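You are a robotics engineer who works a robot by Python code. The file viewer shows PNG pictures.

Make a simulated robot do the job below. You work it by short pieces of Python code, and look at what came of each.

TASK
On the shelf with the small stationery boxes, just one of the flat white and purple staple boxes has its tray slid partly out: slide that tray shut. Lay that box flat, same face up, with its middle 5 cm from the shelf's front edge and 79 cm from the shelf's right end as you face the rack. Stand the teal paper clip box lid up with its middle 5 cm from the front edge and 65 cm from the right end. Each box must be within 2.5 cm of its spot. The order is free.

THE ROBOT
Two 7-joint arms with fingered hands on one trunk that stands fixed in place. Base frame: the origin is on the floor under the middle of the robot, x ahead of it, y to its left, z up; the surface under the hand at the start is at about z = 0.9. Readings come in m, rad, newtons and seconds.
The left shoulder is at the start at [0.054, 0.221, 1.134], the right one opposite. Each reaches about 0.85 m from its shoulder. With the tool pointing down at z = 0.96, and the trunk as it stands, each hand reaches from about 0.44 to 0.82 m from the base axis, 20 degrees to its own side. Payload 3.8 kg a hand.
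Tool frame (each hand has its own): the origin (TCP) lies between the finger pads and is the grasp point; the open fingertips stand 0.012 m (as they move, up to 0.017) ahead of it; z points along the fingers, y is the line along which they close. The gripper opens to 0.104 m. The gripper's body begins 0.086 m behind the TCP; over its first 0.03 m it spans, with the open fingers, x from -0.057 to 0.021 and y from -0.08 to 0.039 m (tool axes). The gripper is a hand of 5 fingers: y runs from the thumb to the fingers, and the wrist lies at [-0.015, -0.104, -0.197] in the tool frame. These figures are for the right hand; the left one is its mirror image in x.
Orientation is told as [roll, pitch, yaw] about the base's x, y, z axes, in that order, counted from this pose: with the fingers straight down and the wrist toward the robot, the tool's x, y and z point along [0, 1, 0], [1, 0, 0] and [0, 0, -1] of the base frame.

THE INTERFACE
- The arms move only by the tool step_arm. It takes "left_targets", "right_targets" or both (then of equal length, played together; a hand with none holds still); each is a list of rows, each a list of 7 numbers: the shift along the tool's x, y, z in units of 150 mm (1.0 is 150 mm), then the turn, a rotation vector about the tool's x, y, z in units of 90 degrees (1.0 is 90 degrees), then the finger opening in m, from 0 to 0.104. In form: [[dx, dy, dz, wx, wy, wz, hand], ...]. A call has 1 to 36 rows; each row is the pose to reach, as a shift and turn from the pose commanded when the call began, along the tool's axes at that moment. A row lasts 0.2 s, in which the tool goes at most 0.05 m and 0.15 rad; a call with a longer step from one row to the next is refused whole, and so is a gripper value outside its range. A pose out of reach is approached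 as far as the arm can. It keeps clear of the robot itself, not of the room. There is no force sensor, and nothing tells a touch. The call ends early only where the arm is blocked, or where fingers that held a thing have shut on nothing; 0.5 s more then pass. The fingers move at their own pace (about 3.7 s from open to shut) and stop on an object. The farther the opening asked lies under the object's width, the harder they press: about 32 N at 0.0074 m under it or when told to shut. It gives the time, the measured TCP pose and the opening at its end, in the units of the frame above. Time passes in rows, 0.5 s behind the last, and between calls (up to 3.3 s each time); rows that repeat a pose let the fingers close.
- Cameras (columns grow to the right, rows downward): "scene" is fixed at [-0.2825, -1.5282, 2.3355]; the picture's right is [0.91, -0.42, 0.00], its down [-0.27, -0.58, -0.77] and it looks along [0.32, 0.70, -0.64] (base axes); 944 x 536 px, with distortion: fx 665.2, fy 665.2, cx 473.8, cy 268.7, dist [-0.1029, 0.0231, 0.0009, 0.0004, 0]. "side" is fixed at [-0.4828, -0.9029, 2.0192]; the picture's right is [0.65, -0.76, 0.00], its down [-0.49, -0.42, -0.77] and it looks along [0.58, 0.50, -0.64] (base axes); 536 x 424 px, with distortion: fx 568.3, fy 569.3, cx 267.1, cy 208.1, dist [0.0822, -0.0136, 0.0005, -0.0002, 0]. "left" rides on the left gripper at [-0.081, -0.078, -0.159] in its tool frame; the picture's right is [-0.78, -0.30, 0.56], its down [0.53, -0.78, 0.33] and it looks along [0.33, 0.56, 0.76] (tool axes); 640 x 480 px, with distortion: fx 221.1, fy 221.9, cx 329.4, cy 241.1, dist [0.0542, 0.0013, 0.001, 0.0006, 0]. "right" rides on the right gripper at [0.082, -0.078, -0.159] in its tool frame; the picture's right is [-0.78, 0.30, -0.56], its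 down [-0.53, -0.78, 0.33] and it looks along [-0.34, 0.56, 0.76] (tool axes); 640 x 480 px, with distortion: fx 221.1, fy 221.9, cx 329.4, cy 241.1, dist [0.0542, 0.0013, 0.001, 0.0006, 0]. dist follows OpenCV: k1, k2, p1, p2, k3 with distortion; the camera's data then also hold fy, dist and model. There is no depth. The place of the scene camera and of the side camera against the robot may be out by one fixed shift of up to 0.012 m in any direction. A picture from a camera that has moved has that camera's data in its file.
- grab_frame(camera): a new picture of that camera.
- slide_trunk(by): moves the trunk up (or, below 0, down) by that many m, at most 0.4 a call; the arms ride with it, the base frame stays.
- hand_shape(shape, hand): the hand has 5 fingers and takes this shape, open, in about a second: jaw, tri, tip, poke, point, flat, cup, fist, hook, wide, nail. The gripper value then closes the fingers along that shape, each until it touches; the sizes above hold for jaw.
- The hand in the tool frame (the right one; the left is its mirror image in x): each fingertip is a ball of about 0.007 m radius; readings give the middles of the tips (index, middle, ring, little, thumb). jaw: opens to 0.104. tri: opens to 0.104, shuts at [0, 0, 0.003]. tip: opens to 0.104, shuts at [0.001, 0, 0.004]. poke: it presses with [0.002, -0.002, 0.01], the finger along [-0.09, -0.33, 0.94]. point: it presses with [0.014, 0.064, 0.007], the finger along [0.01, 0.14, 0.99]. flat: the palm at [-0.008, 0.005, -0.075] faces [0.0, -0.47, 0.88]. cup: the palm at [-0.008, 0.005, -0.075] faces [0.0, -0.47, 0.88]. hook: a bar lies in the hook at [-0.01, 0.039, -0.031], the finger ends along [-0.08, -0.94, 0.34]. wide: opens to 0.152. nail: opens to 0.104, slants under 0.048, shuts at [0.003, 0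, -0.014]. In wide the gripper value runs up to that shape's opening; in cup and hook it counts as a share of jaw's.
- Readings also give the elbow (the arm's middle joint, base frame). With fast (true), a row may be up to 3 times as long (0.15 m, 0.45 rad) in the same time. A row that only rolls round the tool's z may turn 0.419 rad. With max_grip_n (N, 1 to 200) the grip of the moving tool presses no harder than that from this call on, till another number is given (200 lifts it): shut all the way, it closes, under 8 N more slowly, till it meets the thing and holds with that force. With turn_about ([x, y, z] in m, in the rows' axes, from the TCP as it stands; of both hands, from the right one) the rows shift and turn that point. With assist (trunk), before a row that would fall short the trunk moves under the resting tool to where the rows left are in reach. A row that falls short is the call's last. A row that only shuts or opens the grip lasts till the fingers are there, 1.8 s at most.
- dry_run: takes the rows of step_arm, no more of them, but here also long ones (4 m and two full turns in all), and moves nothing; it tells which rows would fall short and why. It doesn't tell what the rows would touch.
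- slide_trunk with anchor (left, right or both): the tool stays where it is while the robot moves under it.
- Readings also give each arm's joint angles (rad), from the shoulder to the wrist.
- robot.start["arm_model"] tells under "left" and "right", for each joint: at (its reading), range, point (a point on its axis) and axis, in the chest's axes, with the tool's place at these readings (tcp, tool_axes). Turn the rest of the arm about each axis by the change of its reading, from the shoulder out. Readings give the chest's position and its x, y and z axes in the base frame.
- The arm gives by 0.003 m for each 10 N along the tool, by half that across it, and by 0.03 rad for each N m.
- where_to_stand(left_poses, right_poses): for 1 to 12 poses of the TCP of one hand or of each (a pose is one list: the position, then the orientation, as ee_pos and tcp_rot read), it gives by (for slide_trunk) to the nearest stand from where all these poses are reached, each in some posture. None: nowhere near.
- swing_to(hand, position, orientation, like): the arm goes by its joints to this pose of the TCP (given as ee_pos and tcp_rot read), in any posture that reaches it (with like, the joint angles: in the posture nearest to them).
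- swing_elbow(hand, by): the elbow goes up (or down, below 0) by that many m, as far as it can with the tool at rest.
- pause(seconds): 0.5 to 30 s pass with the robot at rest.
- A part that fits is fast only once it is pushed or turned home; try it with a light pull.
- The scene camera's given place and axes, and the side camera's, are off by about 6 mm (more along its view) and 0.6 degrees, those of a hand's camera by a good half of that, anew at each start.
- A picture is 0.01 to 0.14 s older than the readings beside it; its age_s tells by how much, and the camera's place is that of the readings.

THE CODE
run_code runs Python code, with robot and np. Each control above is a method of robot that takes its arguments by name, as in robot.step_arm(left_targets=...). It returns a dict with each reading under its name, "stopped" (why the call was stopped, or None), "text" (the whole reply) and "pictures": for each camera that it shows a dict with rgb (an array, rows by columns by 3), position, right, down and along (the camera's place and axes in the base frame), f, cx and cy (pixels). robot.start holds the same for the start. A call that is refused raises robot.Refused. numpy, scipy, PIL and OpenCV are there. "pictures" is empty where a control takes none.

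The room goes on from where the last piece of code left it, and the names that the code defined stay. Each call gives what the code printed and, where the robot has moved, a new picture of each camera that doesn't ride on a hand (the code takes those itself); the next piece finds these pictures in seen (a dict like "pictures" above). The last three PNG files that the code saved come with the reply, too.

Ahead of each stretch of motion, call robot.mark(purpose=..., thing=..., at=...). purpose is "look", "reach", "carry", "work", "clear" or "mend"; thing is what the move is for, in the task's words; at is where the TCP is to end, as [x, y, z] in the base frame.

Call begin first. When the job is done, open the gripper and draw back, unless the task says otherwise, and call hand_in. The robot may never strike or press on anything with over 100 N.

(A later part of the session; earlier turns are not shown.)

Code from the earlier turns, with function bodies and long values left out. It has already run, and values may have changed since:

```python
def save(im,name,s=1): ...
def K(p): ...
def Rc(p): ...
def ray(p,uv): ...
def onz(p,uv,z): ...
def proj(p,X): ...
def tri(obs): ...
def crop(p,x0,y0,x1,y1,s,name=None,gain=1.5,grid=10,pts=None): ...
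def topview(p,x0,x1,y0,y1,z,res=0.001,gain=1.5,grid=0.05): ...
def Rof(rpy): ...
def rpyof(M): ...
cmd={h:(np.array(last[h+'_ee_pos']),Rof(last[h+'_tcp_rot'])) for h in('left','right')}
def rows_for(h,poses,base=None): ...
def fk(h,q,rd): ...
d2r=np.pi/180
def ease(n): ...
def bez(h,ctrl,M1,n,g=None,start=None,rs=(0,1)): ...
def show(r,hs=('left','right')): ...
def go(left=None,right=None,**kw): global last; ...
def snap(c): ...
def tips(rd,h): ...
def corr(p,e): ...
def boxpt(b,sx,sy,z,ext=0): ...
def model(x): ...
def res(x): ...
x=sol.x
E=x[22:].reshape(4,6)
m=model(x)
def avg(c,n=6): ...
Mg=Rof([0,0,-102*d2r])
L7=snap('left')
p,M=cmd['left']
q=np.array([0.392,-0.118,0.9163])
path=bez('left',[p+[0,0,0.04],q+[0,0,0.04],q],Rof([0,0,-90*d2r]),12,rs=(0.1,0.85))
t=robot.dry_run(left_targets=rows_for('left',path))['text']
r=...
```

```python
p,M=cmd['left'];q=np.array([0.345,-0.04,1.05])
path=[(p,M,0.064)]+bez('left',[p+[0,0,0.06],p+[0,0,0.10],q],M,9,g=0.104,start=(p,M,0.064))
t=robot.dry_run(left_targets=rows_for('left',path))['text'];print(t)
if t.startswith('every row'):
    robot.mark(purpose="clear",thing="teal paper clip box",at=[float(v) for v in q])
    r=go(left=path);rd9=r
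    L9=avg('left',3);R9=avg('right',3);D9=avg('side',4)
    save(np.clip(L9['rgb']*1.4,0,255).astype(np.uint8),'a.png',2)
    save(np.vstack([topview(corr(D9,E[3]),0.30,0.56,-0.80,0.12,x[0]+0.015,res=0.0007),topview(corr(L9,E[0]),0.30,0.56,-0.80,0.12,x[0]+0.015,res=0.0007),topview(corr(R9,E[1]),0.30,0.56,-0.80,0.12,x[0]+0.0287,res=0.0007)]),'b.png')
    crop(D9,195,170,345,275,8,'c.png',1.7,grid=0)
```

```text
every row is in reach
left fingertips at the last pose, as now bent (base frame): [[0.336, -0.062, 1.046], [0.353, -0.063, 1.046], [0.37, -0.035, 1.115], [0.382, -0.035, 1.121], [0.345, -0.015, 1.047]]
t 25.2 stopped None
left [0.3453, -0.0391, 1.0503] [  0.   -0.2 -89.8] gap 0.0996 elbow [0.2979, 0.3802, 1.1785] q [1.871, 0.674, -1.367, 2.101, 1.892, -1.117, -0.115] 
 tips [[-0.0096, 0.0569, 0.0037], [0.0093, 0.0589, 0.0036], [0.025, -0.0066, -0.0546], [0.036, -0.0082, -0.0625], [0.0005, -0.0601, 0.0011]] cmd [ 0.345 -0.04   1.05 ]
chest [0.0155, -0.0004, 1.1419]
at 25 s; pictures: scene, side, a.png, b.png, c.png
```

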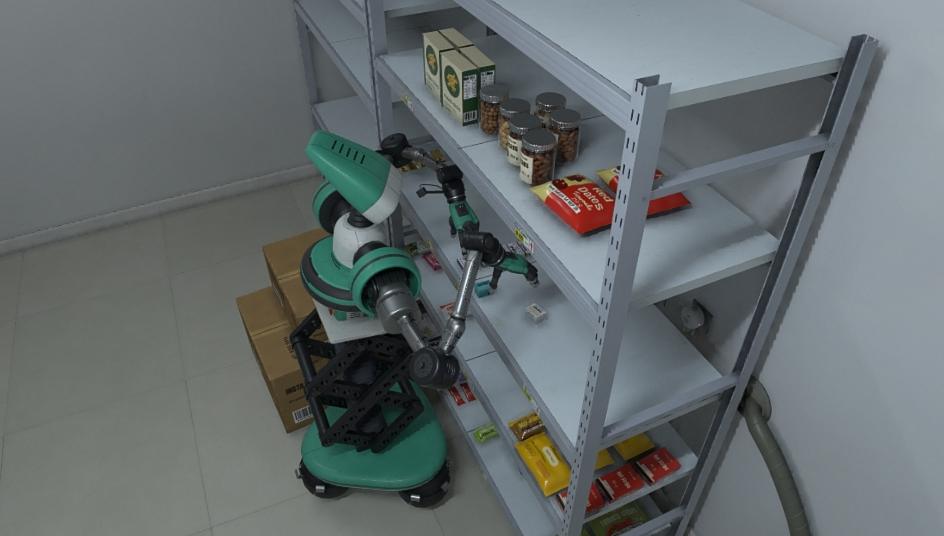

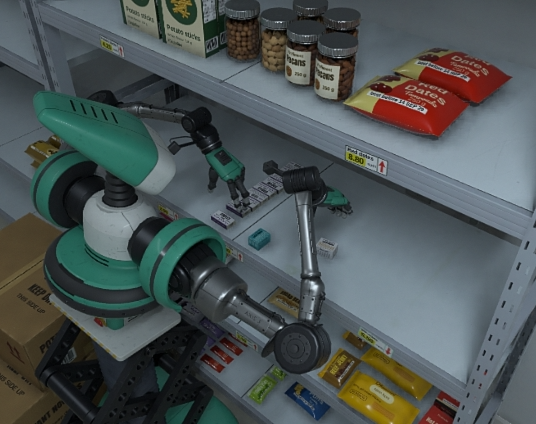

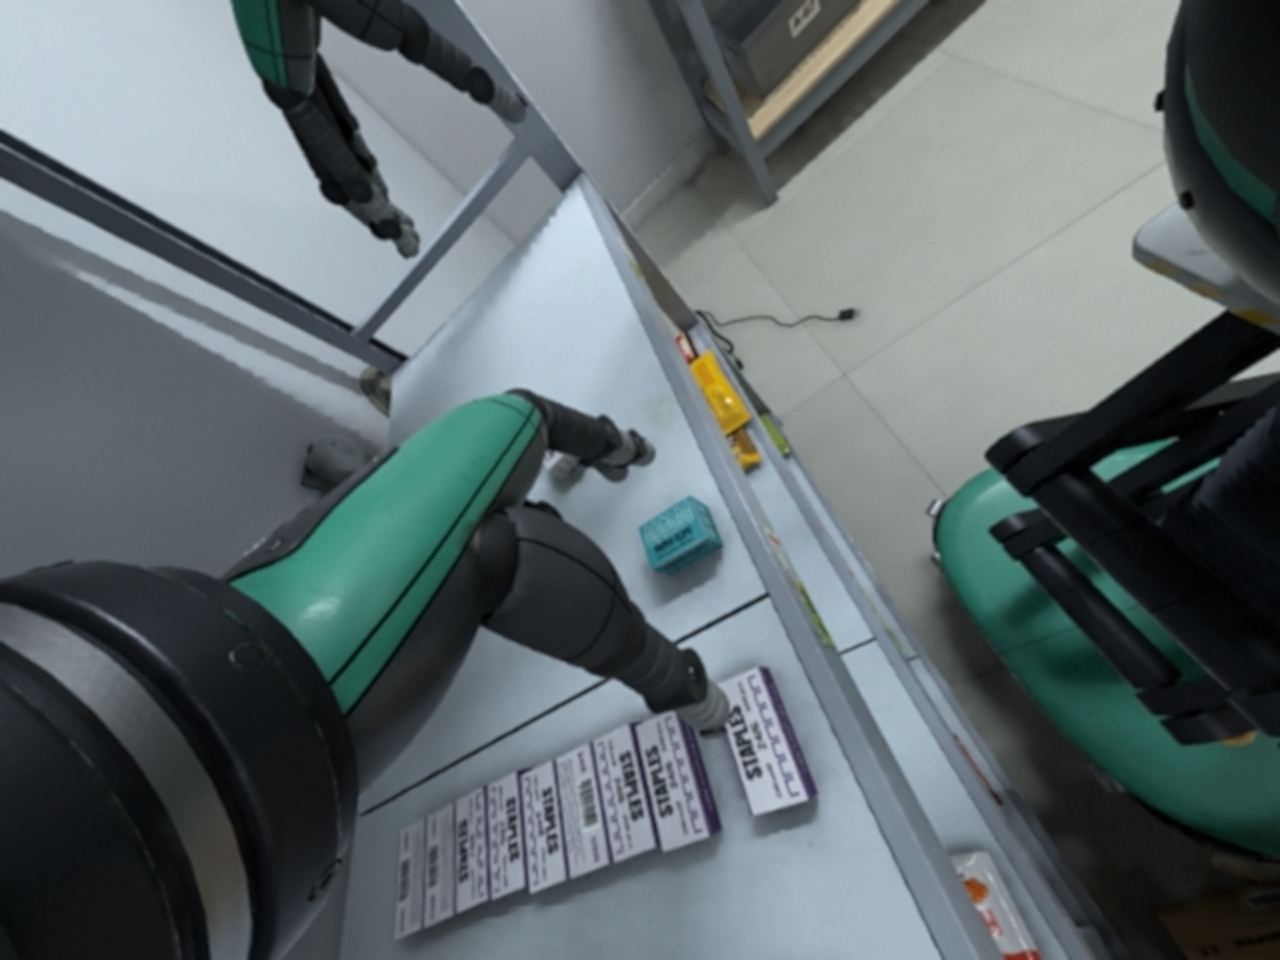

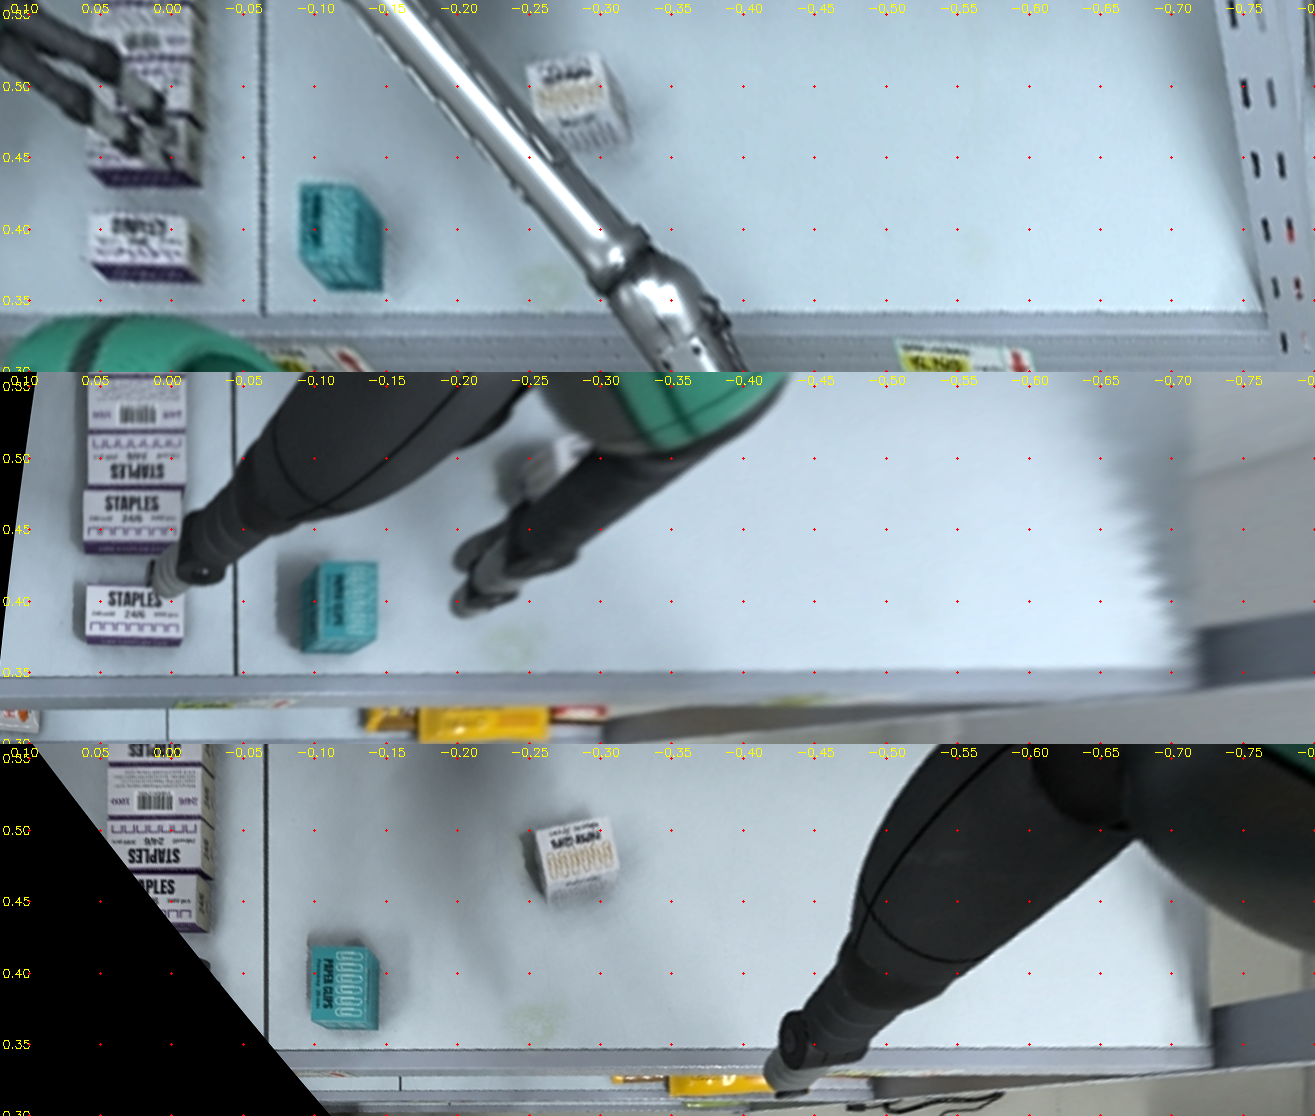

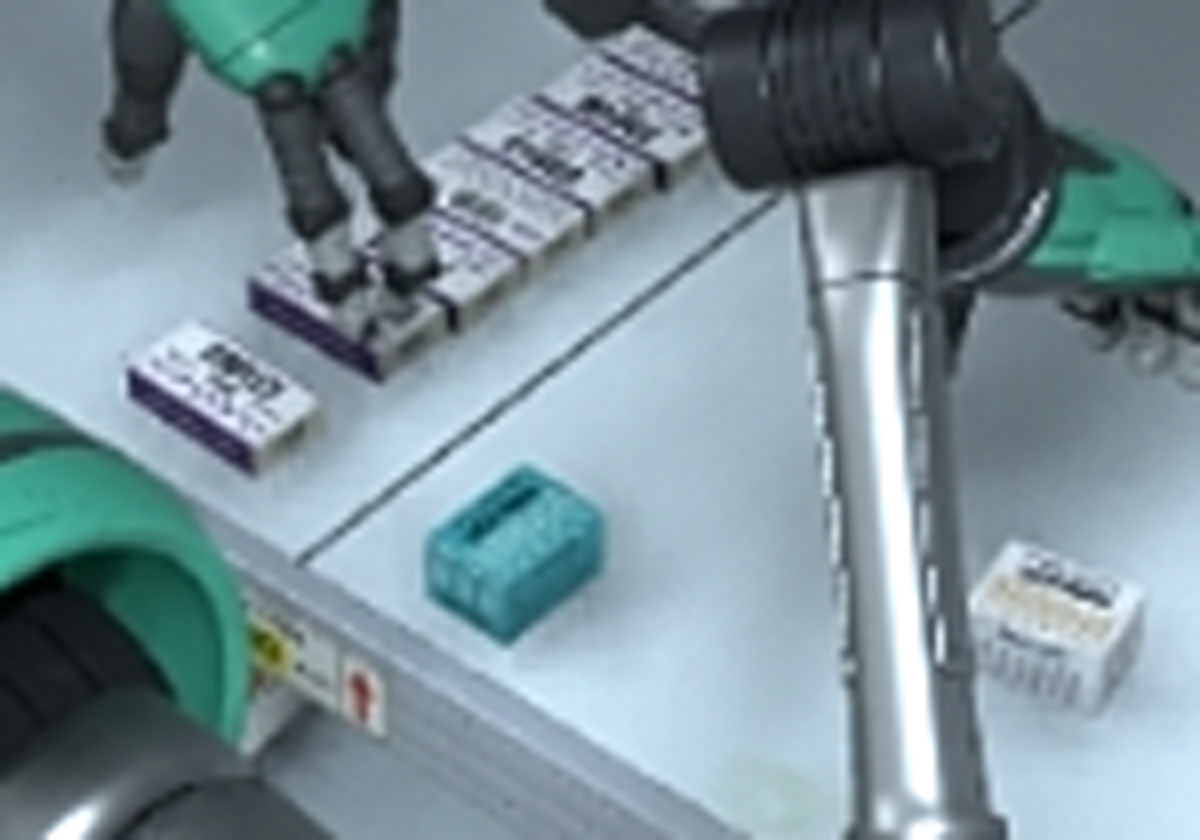

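Request:
hand_in()

```text
Handed in.
```

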